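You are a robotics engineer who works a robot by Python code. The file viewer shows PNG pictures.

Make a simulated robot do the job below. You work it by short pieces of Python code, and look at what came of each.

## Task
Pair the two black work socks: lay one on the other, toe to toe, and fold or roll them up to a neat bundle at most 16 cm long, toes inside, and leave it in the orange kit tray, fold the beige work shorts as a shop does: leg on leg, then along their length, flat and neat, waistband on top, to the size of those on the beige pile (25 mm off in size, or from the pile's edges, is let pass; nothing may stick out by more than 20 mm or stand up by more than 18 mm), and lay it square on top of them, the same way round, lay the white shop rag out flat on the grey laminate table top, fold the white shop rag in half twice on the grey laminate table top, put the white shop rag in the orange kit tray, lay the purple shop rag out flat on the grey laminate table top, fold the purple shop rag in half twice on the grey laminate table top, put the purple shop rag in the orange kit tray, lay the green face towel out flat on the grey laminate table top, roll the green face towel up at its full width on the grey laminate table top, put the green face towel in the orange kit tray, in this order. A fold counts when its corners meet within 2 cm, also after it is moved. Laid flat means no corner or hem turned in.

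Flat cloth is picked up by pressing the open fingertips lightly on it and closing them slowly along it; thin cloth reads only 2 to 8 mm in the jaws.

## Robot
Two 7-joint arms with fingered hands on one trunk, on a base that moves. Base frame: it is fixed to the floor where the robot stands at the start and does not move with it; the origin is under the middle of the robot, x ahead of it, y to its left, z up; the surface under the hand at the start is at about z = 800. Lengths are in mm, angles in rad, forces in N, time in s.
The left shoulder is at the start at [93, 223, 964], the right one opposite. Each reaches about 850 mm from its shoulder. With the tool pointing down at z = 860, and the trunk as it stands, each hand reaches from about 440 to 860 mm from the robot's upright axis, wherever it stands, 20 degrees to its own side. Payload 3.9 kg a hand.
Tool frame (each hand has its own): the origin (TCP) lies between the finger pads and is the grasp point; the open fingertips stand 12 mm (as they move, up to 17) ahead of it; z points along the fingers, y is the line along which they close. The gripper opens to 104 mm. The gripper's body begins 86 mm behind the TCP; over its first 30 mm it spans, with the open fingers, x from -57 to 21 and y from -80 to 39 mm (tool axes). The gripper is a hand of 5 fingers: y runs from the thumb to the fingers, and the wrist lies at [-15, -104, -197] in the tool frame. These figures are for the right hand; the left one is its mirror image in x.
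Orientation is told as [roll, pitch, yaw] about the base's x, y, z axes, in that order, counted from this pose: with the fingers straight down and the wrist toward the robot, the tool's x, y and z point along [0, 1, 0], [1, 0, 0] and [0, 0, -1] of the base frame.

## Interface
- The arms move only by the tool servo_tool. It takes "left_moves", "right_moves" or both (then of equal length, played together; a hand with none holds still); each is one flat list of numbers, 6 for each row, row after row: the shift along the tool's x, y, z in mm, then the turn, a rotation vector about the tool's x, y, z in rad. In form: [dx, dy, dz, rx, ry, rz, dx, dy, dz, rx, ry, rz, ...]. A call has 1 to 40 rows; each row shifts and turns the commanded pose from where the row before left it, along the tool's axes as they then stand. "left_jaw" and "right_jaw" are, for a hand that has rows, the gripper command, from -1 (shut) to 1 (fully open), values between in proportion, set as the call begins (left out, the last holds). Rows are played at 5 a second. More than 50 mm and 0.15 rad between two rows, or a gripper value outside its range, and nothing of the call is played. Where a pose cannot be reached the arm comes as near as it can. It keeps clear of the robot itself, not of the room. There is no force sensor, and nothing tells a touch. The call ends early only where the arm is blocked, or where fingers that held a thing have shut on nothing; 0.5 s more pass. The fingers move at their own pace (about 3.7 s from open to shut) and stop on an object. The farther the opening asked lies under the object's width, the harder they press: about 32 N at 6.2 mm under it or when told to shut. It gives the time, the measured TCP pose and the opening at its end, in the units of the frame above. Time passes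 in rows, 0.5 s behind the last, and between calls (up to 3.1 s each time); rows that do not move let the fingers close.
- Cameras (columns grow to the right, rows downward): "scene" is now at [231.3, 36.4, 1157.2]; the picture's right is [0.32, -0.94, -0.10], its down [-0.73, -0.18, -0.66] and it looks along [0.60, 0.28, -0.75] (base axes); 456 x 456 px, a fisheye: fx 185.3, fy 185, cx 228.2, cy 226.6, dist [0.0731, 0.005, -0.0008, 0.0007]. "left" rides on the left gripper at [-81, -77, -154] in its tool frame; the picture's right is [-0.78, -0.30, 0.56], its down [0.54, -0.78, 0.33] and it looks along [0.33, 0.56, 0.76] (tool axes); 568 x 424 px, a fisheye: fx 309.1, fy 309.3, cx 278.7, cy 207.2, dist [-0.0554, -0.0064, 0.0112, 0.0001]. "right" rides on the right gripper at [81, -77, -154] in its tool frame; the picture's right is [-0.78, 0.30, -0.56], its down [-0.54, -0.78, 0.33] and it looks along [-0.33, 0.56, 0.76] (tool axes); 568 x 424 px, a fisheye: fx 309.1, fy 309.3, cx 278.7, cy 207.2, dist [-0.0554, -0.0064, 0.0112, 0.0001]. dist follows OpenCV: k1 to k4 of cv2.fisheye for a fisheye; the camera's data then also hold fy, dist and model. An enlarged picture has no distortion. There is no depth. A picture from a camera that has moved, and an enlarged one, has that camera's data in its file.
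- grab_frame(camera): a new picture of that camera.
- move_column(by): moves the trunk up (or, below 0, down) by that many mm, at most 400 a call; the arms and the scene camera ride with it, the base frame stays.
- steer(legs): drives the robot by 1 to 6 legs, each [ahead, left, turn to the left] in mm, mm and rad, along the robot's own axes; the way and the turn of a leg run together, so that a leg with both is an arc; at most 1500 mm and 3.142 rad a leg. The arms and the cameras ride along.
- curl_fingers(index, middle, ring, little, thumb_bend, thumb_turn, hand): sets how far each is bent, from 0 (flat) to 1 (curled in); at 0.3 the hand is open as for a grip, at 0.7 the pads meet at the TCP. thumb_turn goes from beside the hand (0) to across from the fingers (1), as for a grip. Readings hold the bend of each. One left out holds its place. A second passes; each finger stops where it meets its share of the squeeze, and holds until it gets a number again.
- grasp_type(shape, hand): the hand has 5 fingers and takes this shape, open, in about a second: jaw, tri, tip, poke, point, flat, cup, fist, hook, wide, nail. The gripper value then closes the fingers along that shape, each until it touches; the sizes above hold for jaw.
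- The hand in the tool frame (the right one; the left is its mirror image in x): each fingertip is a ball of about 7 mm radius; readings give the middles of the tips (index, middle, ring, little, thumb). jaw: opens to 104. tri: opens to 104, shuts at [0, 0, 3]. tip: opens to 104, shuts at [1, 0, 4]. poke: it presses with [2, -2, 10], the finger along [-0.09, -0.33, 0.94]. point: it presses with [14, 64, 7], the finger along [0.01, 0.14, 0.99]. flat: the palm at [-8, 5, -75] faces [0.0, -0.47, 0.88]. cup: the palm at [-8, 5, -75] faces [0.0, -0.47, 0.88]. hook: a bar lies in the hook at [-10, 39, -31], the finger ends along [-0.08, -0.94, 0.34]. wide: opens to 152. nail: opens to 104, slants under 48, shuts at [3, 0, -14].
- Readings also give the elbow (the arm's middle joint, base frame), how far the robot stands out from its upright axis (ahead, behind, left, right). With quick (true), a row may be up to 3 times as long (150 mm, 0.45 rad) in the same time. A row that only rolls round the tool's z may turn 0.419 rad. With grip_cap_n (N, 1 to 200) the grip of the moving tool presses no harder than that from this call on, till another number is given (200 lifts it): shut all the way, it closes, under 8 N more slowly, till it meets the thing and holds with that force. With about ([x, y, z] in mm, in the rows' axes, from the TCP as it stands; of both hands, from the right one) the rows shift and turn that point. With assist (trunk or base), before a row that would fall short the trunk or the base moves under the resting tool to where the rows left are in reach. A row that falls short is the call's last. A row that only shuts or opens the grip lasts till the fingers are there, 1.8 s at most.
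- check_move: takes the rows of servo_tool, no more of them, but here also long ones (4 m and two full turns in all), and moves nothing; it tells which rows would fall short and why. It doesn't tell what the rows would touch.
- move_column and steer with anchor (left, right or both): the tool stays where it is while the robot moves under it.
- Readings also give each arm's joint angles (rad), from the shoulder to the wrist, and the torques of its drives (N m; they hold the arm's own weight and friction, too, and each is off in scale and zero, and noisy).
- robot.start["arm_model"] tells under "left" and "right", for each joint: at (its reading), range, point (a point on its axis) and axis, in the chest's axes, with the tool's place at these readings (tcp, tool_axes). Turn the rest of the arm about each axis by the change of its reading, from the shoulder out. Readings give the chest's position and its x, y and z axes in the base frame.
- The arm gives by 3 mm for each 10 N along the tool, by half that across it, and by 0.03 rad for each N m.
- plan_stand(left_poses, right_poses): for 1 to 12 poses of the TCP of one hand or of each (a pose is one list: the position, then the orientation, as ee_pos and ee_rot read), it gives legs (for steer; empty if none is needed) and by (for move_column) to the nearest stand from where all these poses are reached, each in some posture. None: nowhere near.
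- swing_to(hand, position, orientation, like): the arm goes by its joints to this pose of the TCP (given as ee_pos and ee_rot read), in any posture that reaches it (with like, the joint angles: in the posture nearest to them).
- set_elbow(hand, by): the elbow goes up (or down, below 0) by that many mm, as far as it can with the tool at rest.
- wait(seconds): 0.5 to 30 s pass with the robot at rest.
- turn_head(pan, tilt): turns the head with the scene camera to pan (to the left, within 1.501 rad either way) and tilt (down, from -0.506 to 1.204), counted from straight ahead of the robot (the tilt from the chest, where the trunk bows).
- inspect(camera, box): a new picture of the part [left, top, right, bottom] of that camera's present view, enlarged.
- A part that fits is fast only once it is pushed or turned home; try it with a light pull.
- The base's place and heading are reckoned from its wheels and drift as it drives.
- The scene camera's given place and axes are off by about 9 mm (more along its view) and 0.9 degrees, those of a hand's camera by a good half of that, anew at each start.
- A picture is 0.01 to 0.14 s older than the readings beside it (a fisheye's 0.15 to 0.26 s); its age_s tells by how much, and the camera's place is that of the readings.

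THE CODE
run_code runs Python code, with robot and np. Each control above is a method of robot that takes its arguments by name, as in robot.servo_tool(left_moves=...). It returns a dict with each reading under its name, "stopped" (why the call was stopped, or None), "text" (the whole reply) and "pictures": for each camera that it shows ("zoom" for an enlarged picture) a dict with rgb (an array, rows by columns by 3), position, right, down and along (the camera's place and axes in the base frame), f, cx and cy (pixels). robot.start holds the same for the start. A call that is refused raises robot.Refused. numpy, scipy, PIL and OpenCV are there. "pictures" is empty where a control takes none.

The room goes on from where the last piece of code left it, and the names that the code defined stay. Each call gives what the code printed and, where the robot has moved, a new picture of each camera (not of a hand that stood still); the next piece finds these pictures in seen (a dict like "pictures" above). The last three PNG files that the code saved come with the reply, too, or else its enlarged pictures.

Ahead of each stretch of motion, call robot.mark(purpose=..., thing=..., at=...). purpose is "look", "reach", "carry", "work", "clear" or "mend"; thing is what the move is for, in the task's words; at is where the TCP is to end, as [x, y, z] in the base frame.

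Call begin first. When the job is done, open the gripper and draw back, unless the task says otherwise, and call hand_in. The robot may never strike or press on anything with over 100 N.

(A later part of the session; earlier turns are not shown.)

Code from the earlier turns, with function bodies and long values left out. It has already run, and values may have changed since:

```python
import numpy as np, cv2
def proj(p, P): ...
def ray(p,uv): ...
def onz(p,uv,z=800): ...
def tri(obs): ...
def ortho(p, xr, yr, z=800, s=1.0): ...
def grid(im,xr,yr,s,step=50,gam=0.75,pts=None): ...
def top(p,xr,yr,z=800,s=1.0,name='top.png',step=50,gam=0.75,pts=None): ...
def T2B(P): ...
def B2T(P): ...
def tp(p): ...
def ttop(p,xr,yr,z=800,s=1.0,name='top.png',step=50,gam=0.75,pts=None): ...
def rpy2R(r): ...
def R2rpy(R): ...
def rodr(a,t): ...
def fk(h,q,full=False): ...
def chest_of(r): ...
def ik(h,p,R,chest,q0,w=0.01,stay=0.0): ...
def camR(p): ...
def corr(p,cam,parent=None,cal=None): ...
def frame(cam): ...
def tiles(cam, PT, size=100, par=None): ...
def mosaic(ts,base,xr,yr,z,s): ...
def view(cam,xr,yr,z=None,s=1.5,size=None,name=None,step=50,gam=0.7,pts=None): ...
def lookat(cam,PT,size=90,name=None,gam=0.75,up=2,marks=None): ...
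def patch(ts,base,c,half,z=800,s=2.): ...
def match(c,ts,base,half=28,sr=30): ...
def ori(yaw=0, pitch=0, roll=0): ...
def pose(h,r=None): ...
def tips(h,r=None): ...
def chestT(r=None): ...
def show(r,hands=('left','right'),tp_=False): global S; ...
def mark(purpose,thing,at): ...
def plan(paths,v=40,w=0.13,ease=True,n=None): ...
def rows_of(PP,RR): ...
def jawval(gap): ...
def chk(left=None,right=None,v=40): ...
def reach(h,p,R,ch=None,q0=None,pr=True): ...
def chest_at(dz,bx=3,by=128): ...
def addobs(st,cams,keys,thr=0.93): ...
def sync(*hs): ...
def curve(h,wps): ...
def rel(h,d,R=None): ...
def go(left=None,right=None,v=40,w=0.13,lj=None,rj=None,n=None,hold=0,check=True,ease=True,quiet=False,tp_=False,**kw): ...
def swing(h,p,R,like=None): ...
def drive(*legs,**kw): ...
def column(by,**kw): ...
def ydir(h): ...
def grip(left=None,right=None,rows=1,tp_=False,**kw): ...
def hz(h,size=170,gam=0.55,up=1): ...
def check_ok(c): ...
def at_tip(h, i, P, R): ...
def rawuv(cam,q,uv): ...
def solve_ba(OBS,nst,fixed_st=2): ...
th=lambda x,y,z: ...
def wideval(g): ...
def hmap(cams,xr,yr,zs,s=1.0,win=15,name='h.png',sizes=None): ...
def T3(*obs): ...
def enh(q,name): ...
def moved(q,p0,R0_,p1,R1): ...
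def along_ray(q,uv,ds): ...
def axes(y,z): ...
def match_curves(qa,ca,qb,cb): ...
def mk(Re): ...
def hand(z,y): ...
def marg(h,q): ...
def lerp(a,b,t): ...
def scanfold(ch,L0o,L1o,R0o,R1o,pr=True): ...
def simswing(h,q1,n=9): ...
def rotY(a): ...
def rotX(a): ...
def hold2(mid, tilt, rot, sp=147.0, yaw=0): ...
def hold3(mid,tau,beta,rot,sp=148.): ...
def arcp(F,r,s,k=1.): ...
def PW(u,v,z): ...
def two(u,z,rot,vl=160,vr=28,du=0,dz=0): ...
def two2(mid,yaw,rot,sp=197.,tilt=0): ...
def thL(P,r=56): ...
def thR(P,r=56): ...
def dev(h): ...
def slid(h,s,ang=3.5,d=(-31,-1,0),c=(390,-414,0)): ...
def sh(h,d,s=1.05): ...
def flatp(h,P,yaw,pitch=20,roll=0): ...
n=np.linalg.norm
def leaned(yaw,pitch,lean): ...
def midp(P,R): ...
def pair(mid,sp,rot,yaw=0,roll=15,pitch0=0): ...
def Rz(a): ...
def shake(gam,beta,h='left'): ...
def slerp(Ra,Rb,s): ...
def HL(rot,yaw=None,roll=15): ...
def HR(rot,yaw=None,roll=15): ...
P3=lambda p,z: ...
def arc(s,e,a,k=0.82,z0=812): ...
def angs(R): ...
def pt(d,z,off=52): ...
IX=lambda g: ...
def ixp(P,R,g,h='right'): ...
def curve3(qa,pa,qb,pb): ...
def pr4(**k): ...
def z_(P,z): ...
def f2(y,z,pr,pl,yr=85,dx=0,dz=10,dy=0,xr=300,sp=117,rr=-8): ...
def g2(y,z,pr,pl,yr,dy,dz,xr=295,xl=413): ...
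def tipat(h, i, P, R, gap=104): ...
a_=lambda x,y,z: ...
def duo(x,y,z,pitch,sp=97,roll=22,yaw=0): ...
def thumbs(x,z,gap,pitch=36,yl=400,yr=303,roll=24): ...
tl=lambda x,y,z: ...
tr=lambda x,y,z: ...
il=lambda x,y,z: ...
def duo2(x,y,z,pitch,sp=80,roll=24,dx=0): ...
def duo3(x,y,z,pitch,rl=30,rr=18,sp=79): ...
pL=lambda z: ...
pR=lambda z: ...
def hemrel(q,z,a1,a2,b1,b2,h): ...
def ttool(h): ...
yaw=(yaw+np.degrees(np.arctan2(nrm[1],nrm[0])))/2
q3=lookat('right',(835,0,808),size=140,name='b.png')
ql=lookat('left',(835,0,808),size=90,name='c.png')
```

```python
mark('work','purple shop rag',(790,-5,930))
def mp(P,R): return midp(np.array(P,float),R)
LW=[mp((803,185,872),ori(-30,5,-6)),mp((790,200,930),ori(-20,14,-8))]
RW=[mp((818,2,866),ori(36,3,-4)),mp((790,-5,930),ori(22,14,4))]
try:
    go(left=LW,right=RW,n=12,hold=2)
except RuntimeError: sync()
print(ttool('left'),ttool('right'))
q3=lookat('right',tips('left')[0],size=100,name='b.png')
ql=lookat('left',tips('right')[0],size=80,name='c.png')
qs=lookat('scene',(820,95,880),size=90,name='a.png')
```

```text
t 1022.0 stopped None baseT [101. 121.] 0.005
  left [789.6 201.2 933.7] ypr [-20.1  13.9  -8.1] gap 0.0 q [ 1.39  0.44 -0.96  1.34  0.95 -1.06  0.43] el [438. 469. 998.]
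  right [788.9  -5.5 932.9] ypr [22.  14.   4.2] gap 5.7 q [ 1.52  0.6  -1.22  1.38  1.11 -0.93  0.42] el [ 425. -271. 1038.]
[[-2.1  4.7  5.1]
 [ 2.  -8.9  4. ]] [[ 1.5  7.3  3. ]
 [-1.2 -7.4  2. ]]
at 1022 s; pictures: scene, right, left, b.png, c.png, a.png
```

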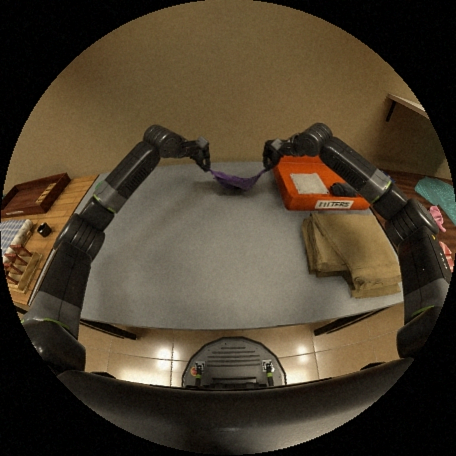

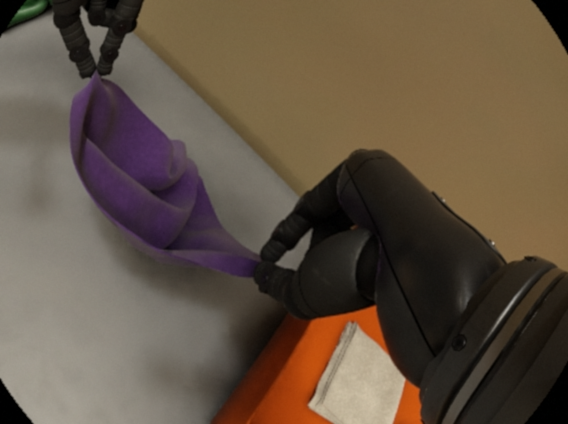

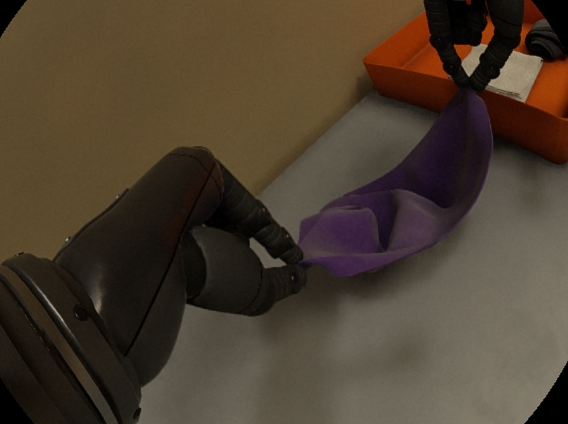

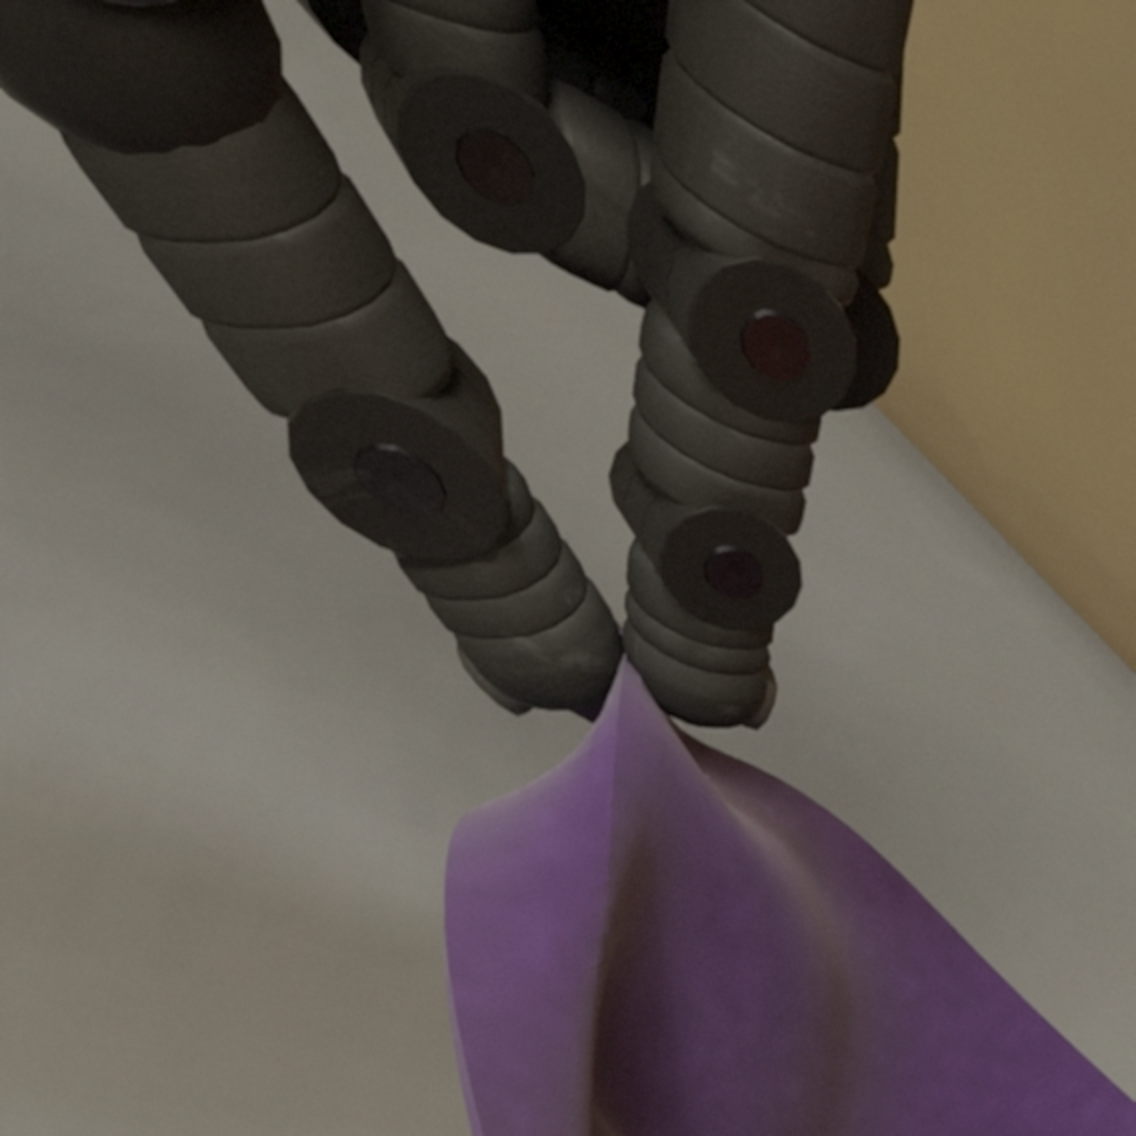

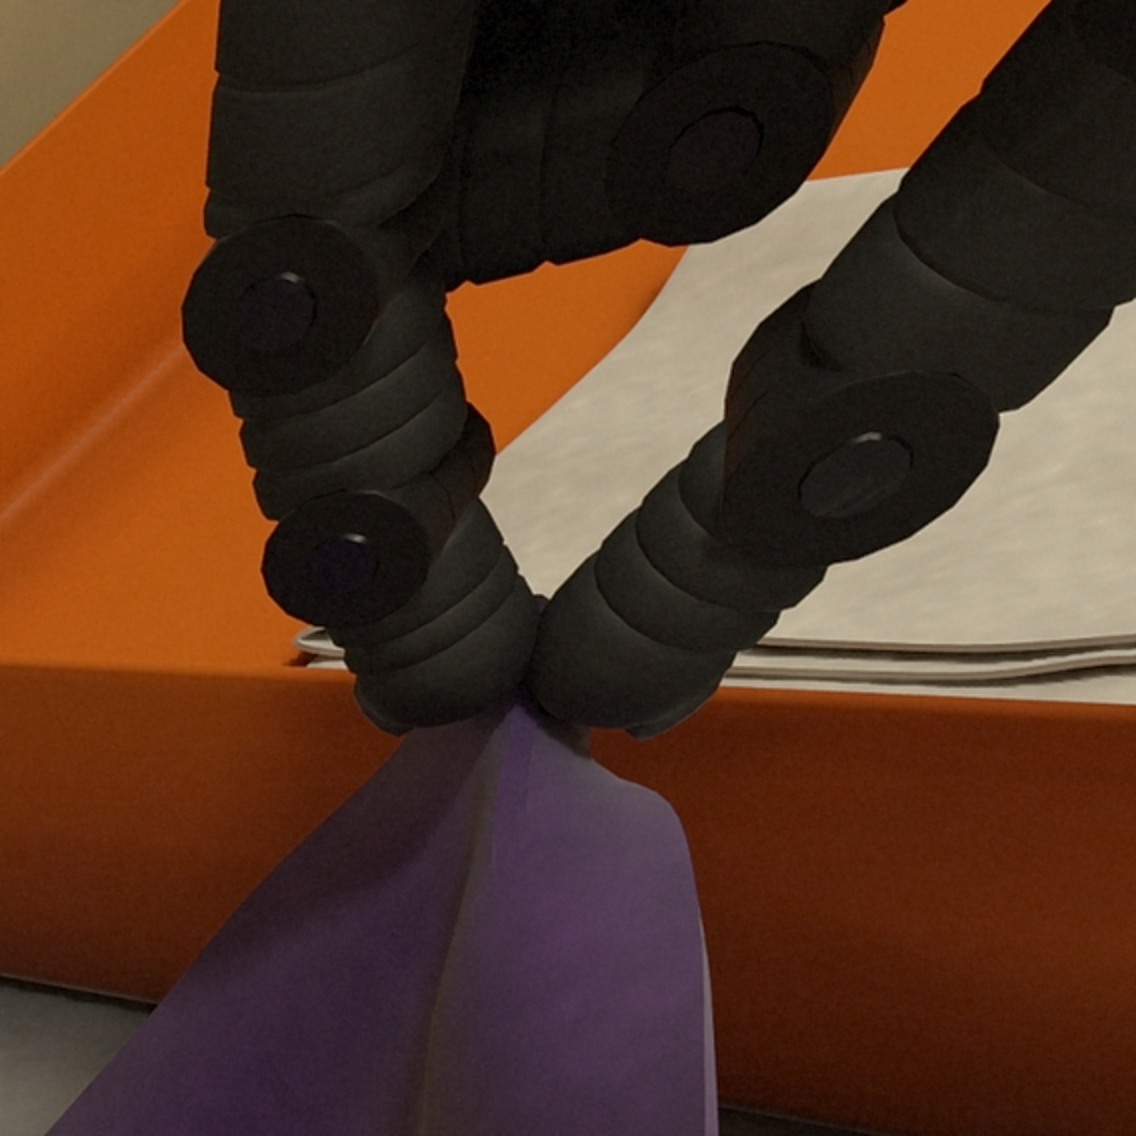

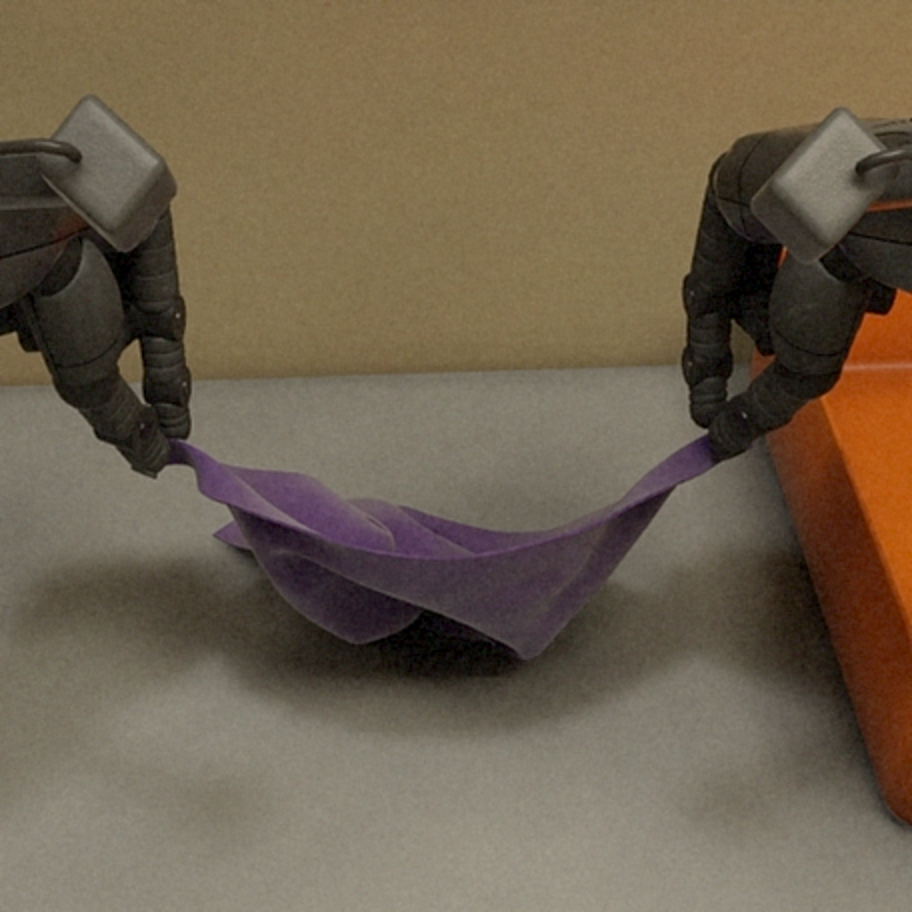

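```python
mark('work','purple shop rag',(740,5,1110))
LW=[mp((775,212,1000),ori(-14,20,-10)),mp((740,228,1115),ori(-8,28,-12))]
RW=[mp((775,-2,1000),ori(15,20,8)),mp((740,8,1115),ori(8,28,12))]
try:
    go(left=LW,right=RW,n=16,hold=4)
except RuntimeError: sync()
print(ttool('left'),ttool('right'))
q3=lookat('right',(745,140,1000),size=330,name='b.png')
ql=lookat('left',(745,100,1000),size=330,name='c.png')
qs=lookat('scene',(750,118,990),size=130,name='a.png')
```

```text
t 1024.5 stopped stopped in row 10 (right hand): the held thing left the tool; the commanded pose is now the measured one baseT [101. 121.] 0.005
  left [ 760.1  220.5 1050. ] ypr [-11.7  23.3 -10.9] gap 0.0 q [ 1.47  0.54 -0.88  1.6   0.84 -1.18  0.7 ] el [ 429.  500. 1028.]
  right [ 760.1    0.  1049.9] ypr [12.  23.4  9.5] gap 0.0 q [ 1.64  0.68 -1.15  1.62  0.97 -1.04  0.78] el [ 413. -293. 1074.]
time: 1024.5
left_ee_pos: [638.8, 467.2, 1050.0]
left_ee_rot: [-0.19, -0.407, 0.145]
left_finger_gap: 0.0
left_shape: tip
left_bend: [0.67, 1.0, 1.0, 1.0, 0.7, 1.0]
left_fingertips: [[-2.1, 4.7, 5.1], [9.5, -1.0, -59.4], [24.5, -3.5, -67.1], [36.9, -6.0, -70.7], [2.0, -8.9, 4.0]]
left_joint angles:  ... 43, -1.745]
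trunk travel left (down, up): [-203.0, 189.0]
robot x, y, heading: [53.6, 148.4, 0.354]
stands out: [690.0, 410.0, 460.0, 490.0]
chest position: [60.6, 151.4, 1085.8]
chest axes: [[0.9303, 0.3429, -0.1303], [-0.3458, 0.9383, 0.0], [0.1223, 0.045, 0.9915]]
head pan, tilt: [0.0, 0.75]
stopped in row 10 (right hand): the held thing left the tool; the commanded pose is now the measured one
[[-2.1  4.7  5.1]
 [ 2.  -8.9  4. ]] [[ 2.   5.3  3.7]
 [-0.1 -5.7  2.4]]
at 1027 s; pictures: scene, right, left, b.png, c.png, a.png
```

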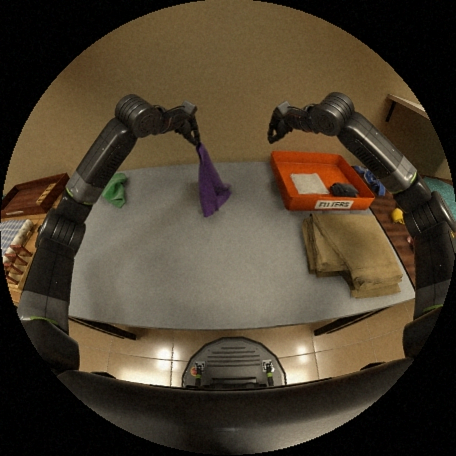

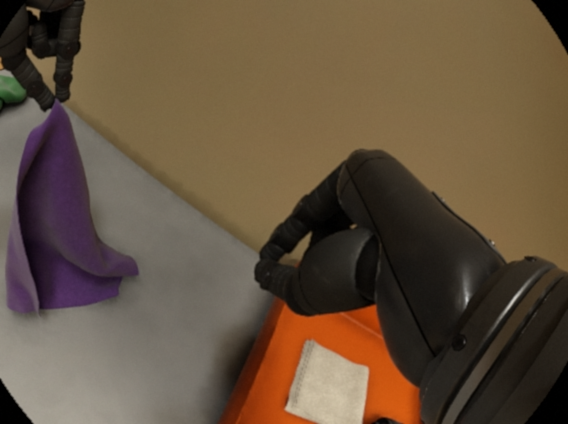

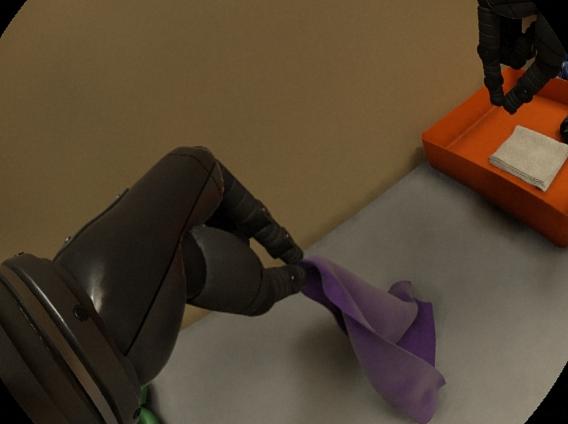

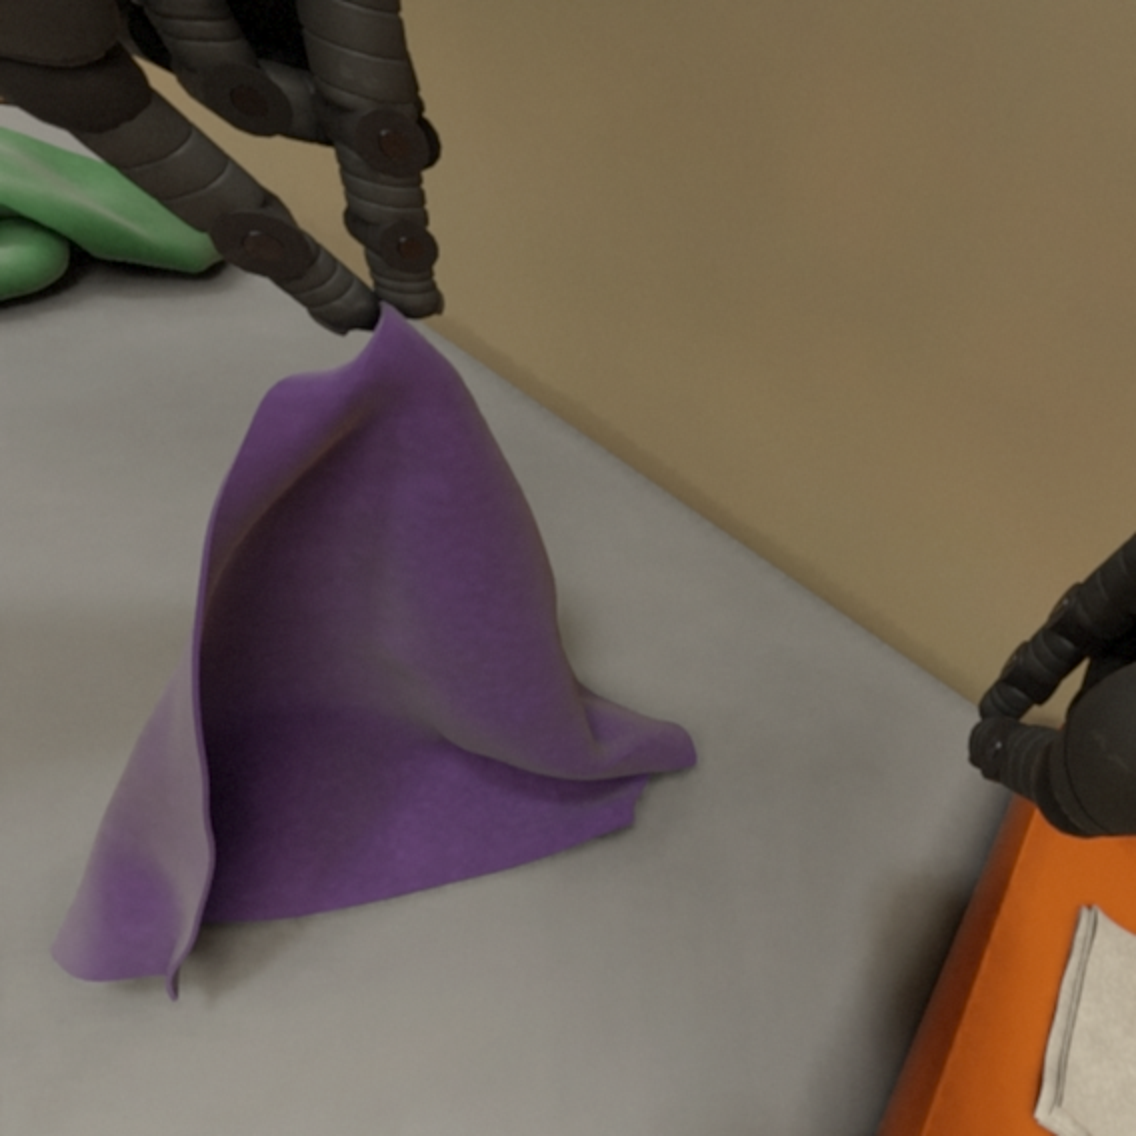

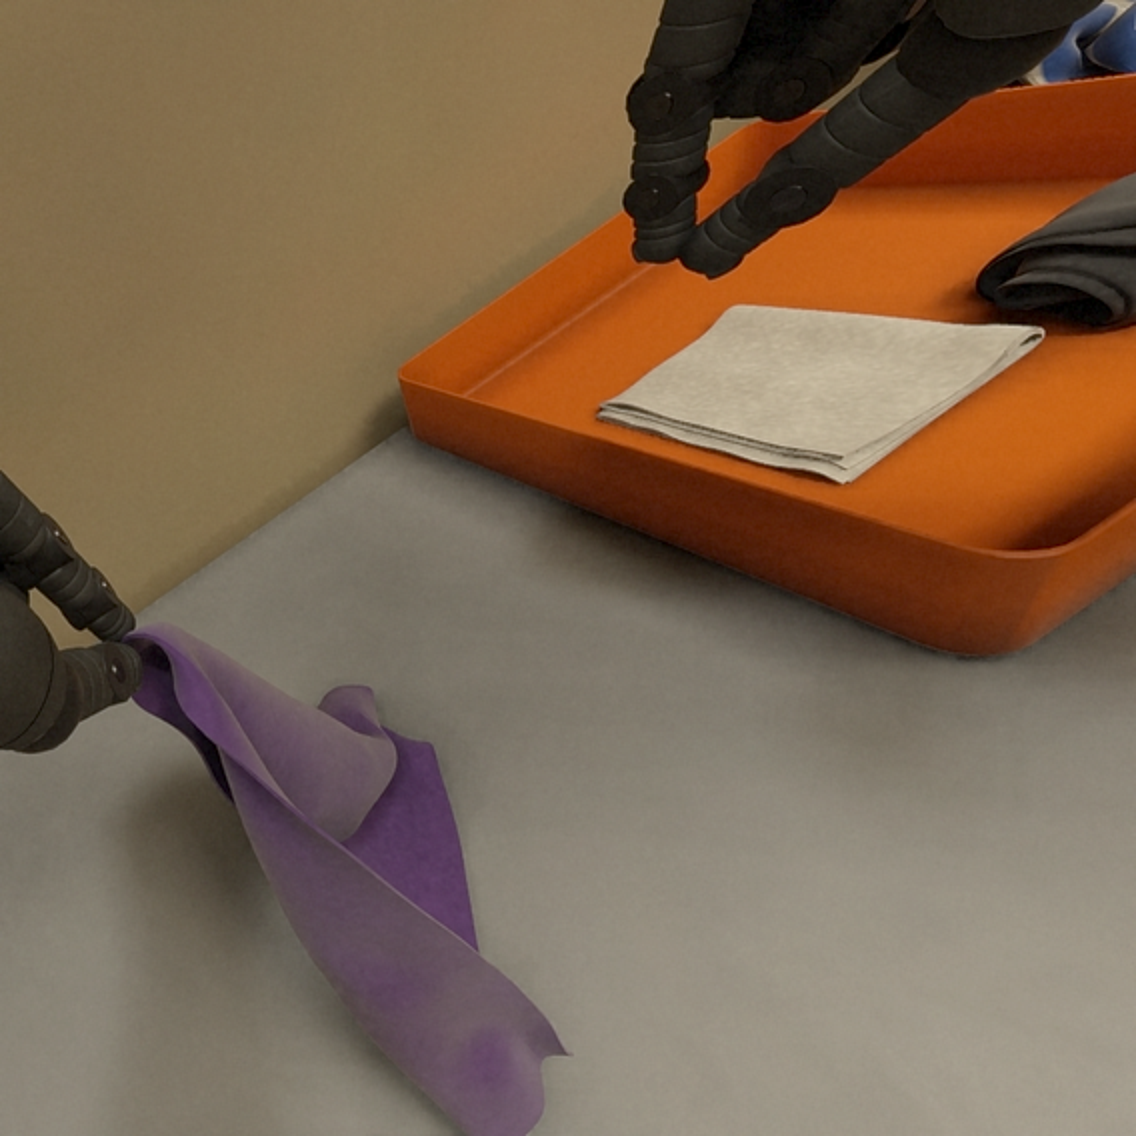

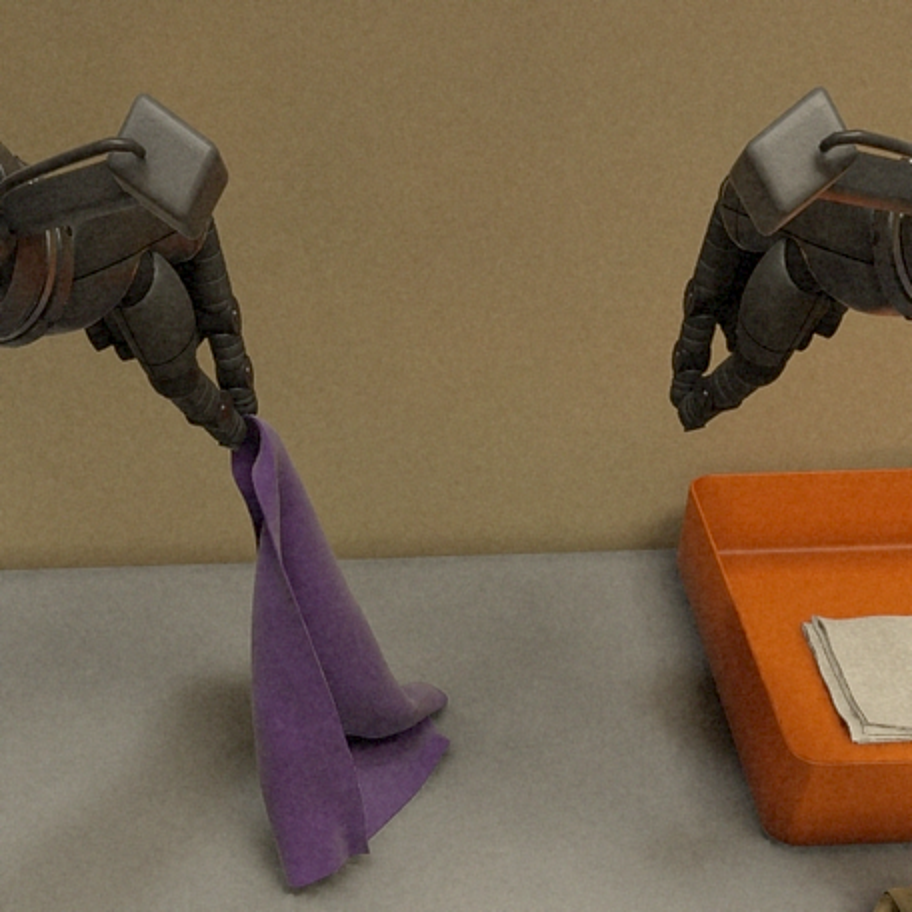

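```python
qs=lookat('scene',(720,195,830),size=45,name='a.png')
q3=lookat('right',(720,195,830),size=90,name='b.png')
ql=lookat('left',(720,195,830),size=110,name='c.png')
```

```text
at 1027 s; pictures: a.png, b.png, c.png
```

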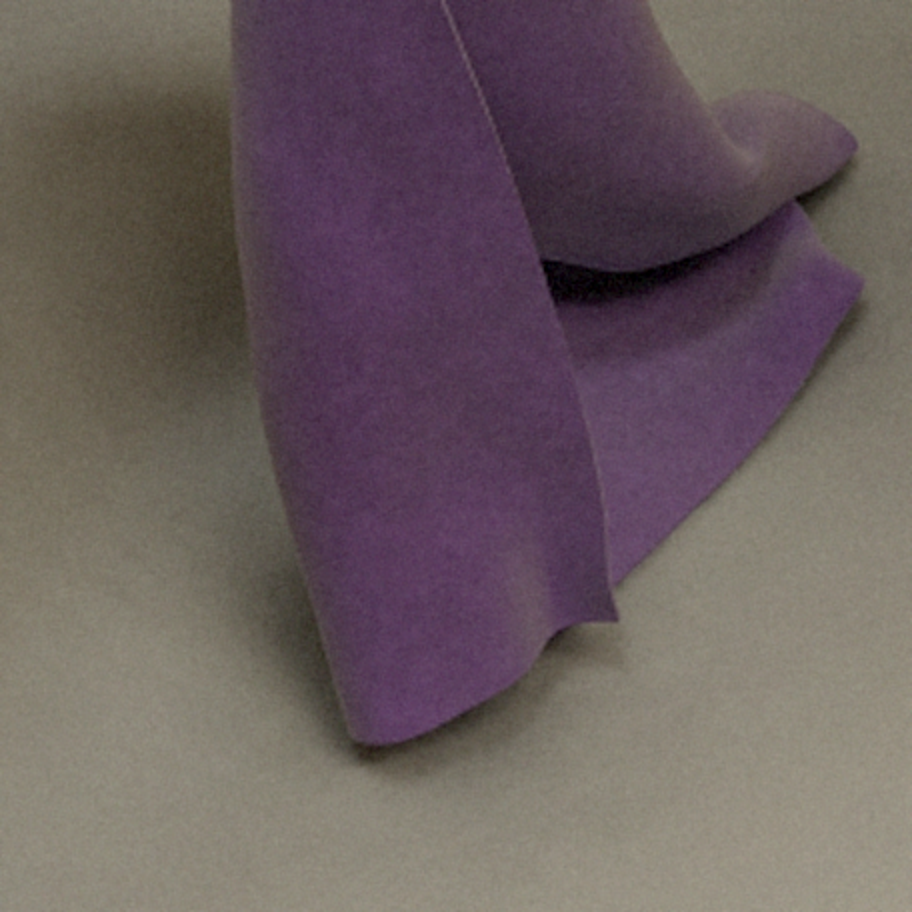

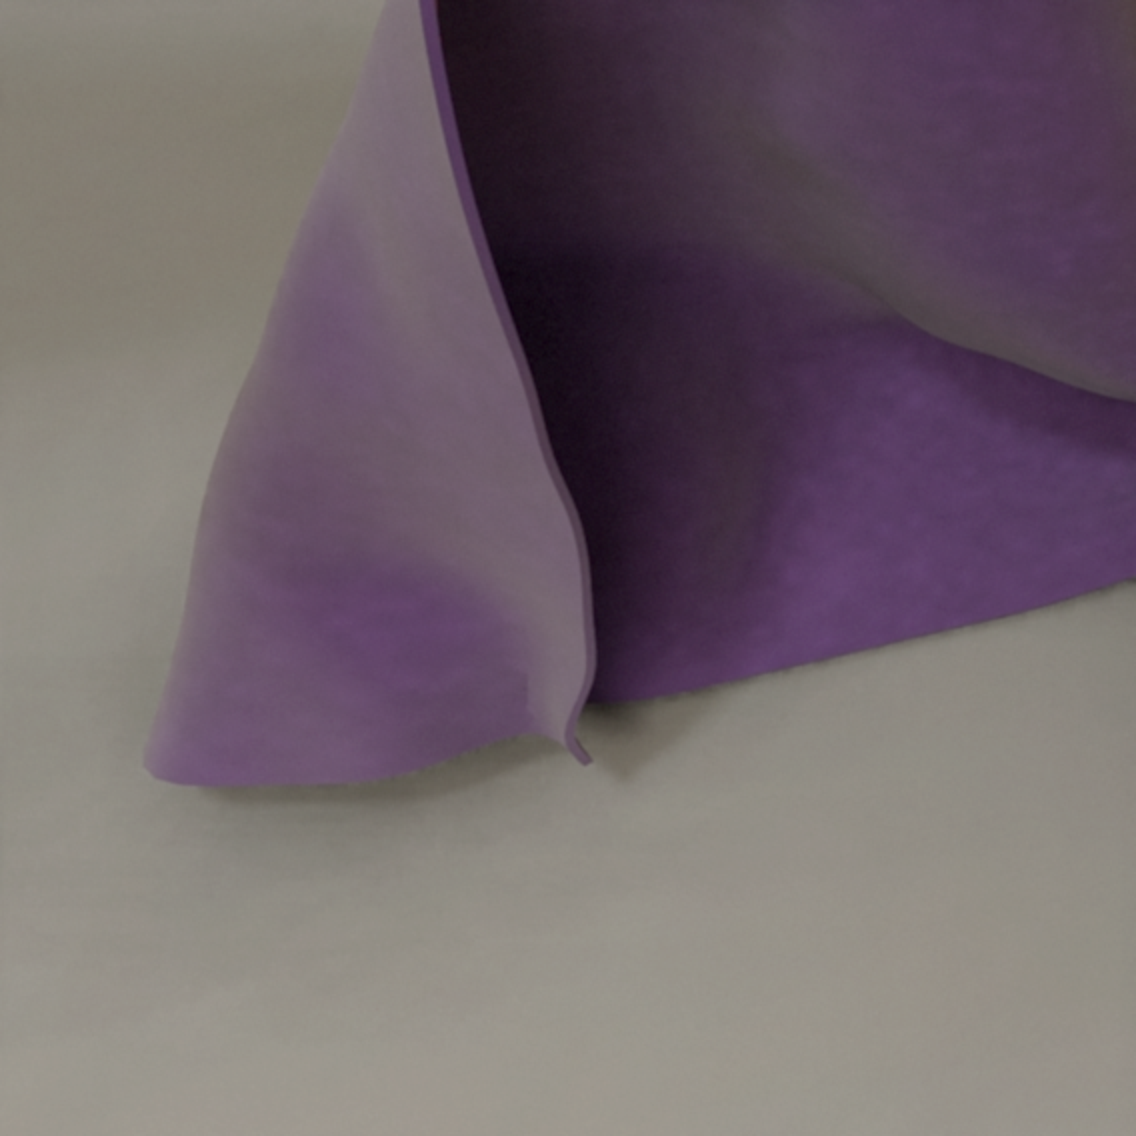

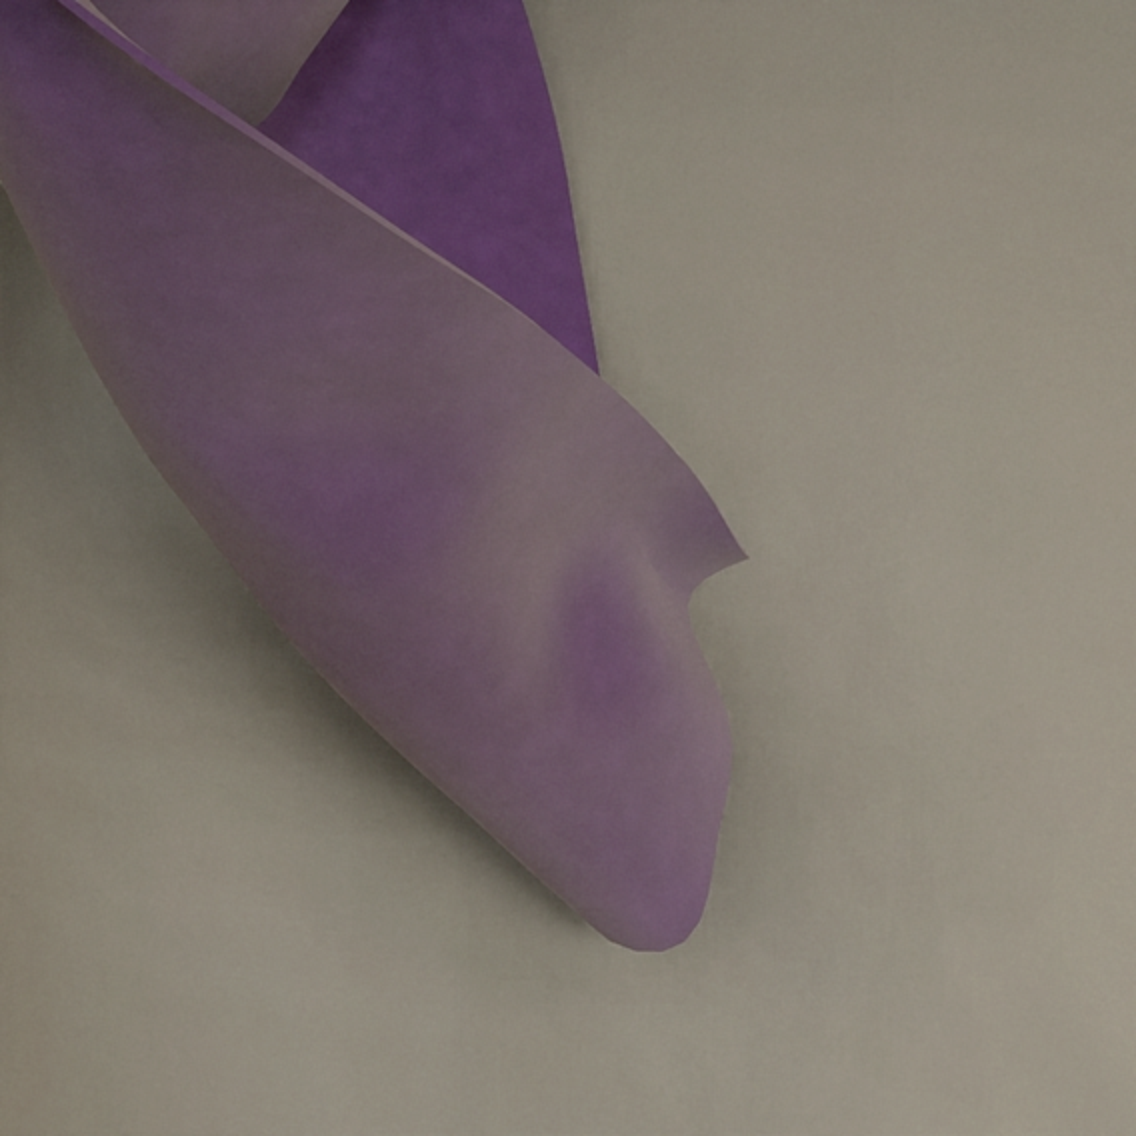

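```python
C=T3((qs,(618,621)),(q3,(587,765)),(ql,(749,558))); print(C)
print('vertical hem'); curve3(ql,[(720,505),(690,465),(640,412),(540,328),(420,243),(260,130)],q3,[(587,765),(572,738),(592,670),(585,560),(545,450),(510,330),(465,200),(430,50),(428,0)])
print('bottom hem'); curve3(ql,[(705,580),(689,610),(705,665),(731,750),(715,860),(690,935)],q3,[(587,765),(565,742),(530,734),(480,745),(400,775),(300,785),(190,786),(150,775)])
print(onz(q3,(700,689),800),onz(q3,(900,640),800))
```

```text
[692.8 166.6 816.5] [0.5 0.6 0.6]
[692.8  166.63 816.5 ]
vertical hem
(720, 505) [694.5 167.5 836.7] 0.07
(690, 465) [697.  168.5 848.9] 0.03
(640, 412) [699.3 171.4 869.7] 0.14
(540, 328) [700.3 178.9 911.5] 0.04
(420, 243) [701.9 186.9 947.4] 0.08
(260, 130) [708.6 195.2 975.5] 2.54
bottom hem
(705, 580) [696.3 173.1 800.9] 0.01
(689, 610) [692.2 178.9 812.3] 0.07
(705, 665) [686.2 182.2 813.5] 0.04
(731, 750) [677.4 186.8 814.9] 0.1
(715, 860) [669.8 198.  813. ] 0.08
(690, 935) [665.2 206.9 814.3] 0.02
[713.51 171.93 800.  ] [737.04 155.39 800.  ]
at 1027 s; pictures: none, as the robot has not moved
```

```python
Rq=ori(20,-4,55); Pq=np.array([692.5,179.5,830.])
ap=-Rq[:,2]*np.array([1,1,0.35]); ap/=n(ap); print(Rq[:,1],Rq[:,2],ap)
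ch=chest_at(100,101,121)
p,_=midp(Pq,Rq); reach('right',p,Rq,ch); print('wrist',p+Rq@[-15,-104,-197],'knuckle',p+Rq@[-45,15,-52],'cam',p+Rq@[81,-77,-154])
RW=[mp((735,55,950),ori(16,8,32)),mp(Pq+70*ap+[0,0,8],ori(20,-4,53)),mp(Pq+36*ap,Rq)]
print(chk(right=RW+[mp(Pq,Rq)])['text'][:100])
mark('reach','purple shop rag',p)
go(right=RW,n=13,hold=3,rj=jawval(24))
print(tips('right')[[0,4]])
qs=lookat('scene',(700,170,830),size=45,name='a.png')
q3=lookat('right',(700,175,830),size=150,name='b.png')
ql=lookat('left',(700,170,830),size=110,name='c.png')
```

```text
[ 0.94  0.34 -0.07] [-0.32  0.76 -0.57] [ 0.38 -0.9   0.24]
right [694. 177. 832.] [20. -4. 55.] q [ 1.09  0.33 -0.92  1.27  1.49 -0.85  0.52] err 0.0 0.0 el [ 418. -194.  903.]
wrist [660.86 -15.95 939.72] knuckle [730.61 117.52 823.94] cam [658.83  79.39 991.68]
every row is in reach
right fingertips at the last pose, as now bent (base frame): [[594.0, 410.0, 8
t 1029.8 stopped None baseT [101. 121.] 0.005
  right [707.3 145.  840.6] ypr [19.8 -4.  54.8] gap 25.0 q [ 1.17  0.4  -1.02  1.2   1.69 -0.82  0.41] el [ 417. -214.  934.]
[[723.66 154.41 837.12]
 [685.81 140.03 840.2 ]]
at 1030 s; pictures: scene, right, a.png, b.png, c.png
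```

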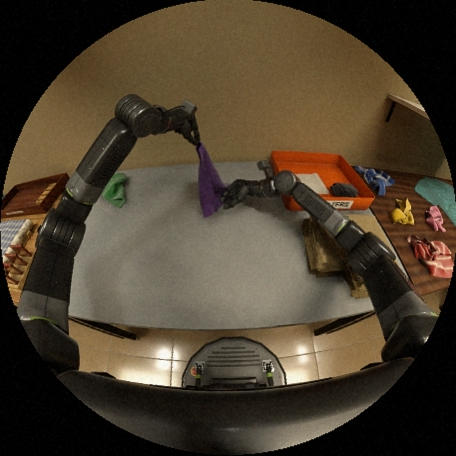

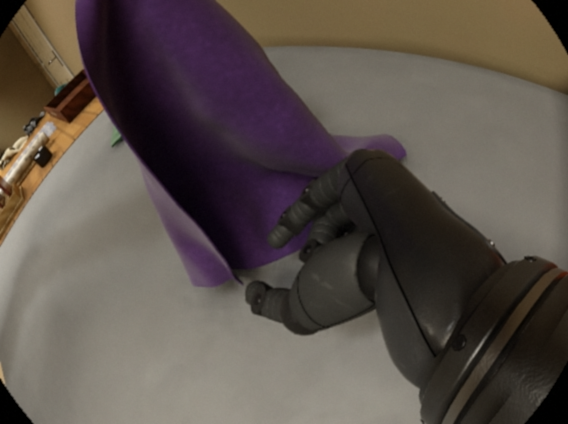

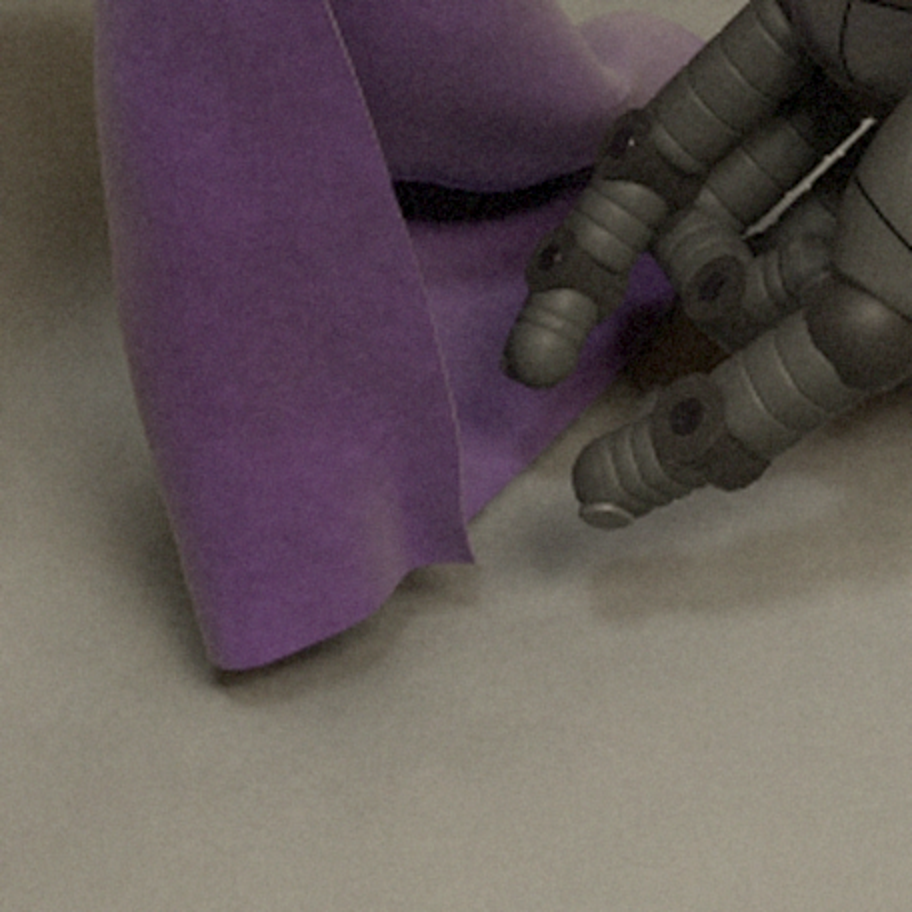

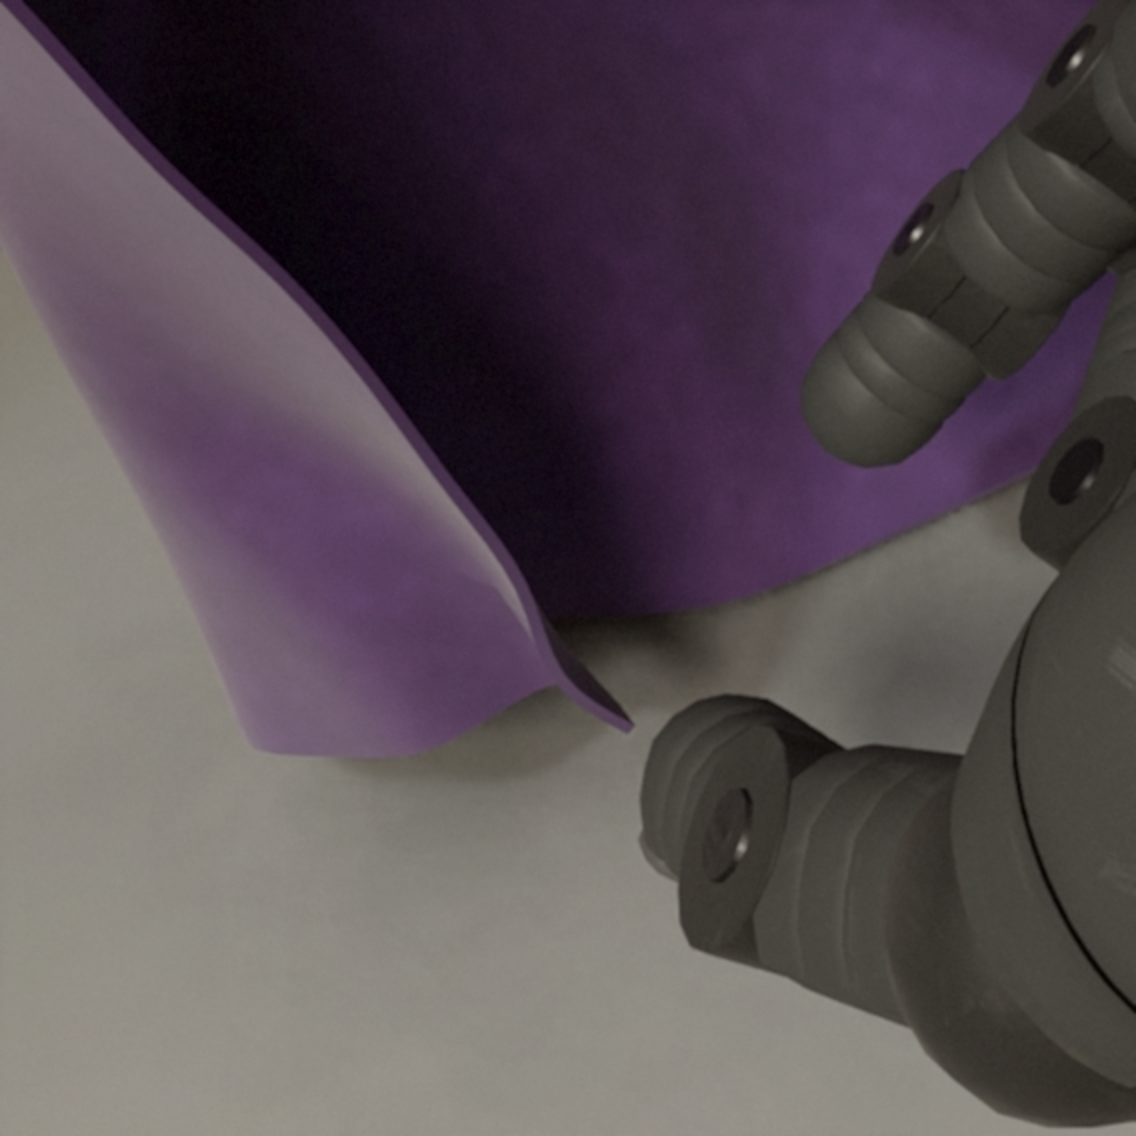

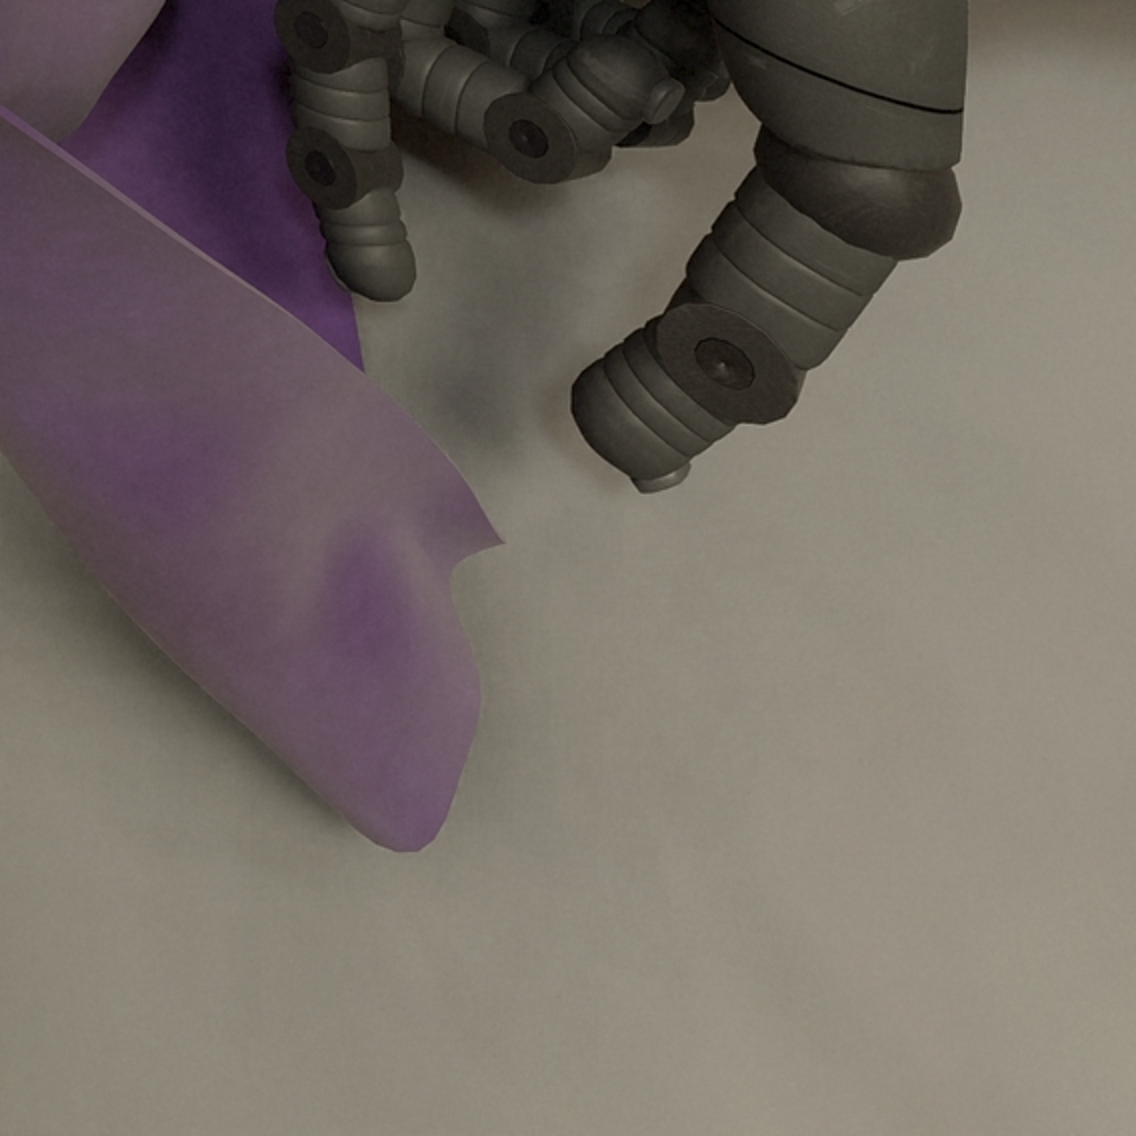

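```python
print(T3((qs,(473,561)),(q3,(630,730)),(ql,(505,543))))
S=robot.set_elbow(hand='right',by=50); sync(); print(B2T(np.array(S['right_elbow'])) if 'right_elbow' in S else [k for k in S if 'elbow' in k])
go(right=[mp(Pq+15*ap,Rq),mp(Pq,Rq)],n=5,hold=2)
print(tips('right')[[0,4]])
q3=lookat('right',(695,178,830),size=130,name='b.png')
ql=lookat('left',(695,178,830),size=90,name='c.png')
```

```text
[687.1 169.  816.9] [0.8 0.8 0.8]
[687.07 168.95 816.91]
[ 431.21 -230.38  982.  ]
t 1032.8 stopped None baseT [101. 121.] 0.005
  right [693.4 177.  832.2] ypr [20.4 -3.9 55.3] gap 25.0 q [ 1.34  0.43 -1.4   1.23  1.96 -0.57  0.39] el [ 435. -218.  977.]
[[709.67 186.58 828.79]
 [671.96 171.82 831.78]]
at 1033 s; pictures: scene, right, b.png, c.png
```

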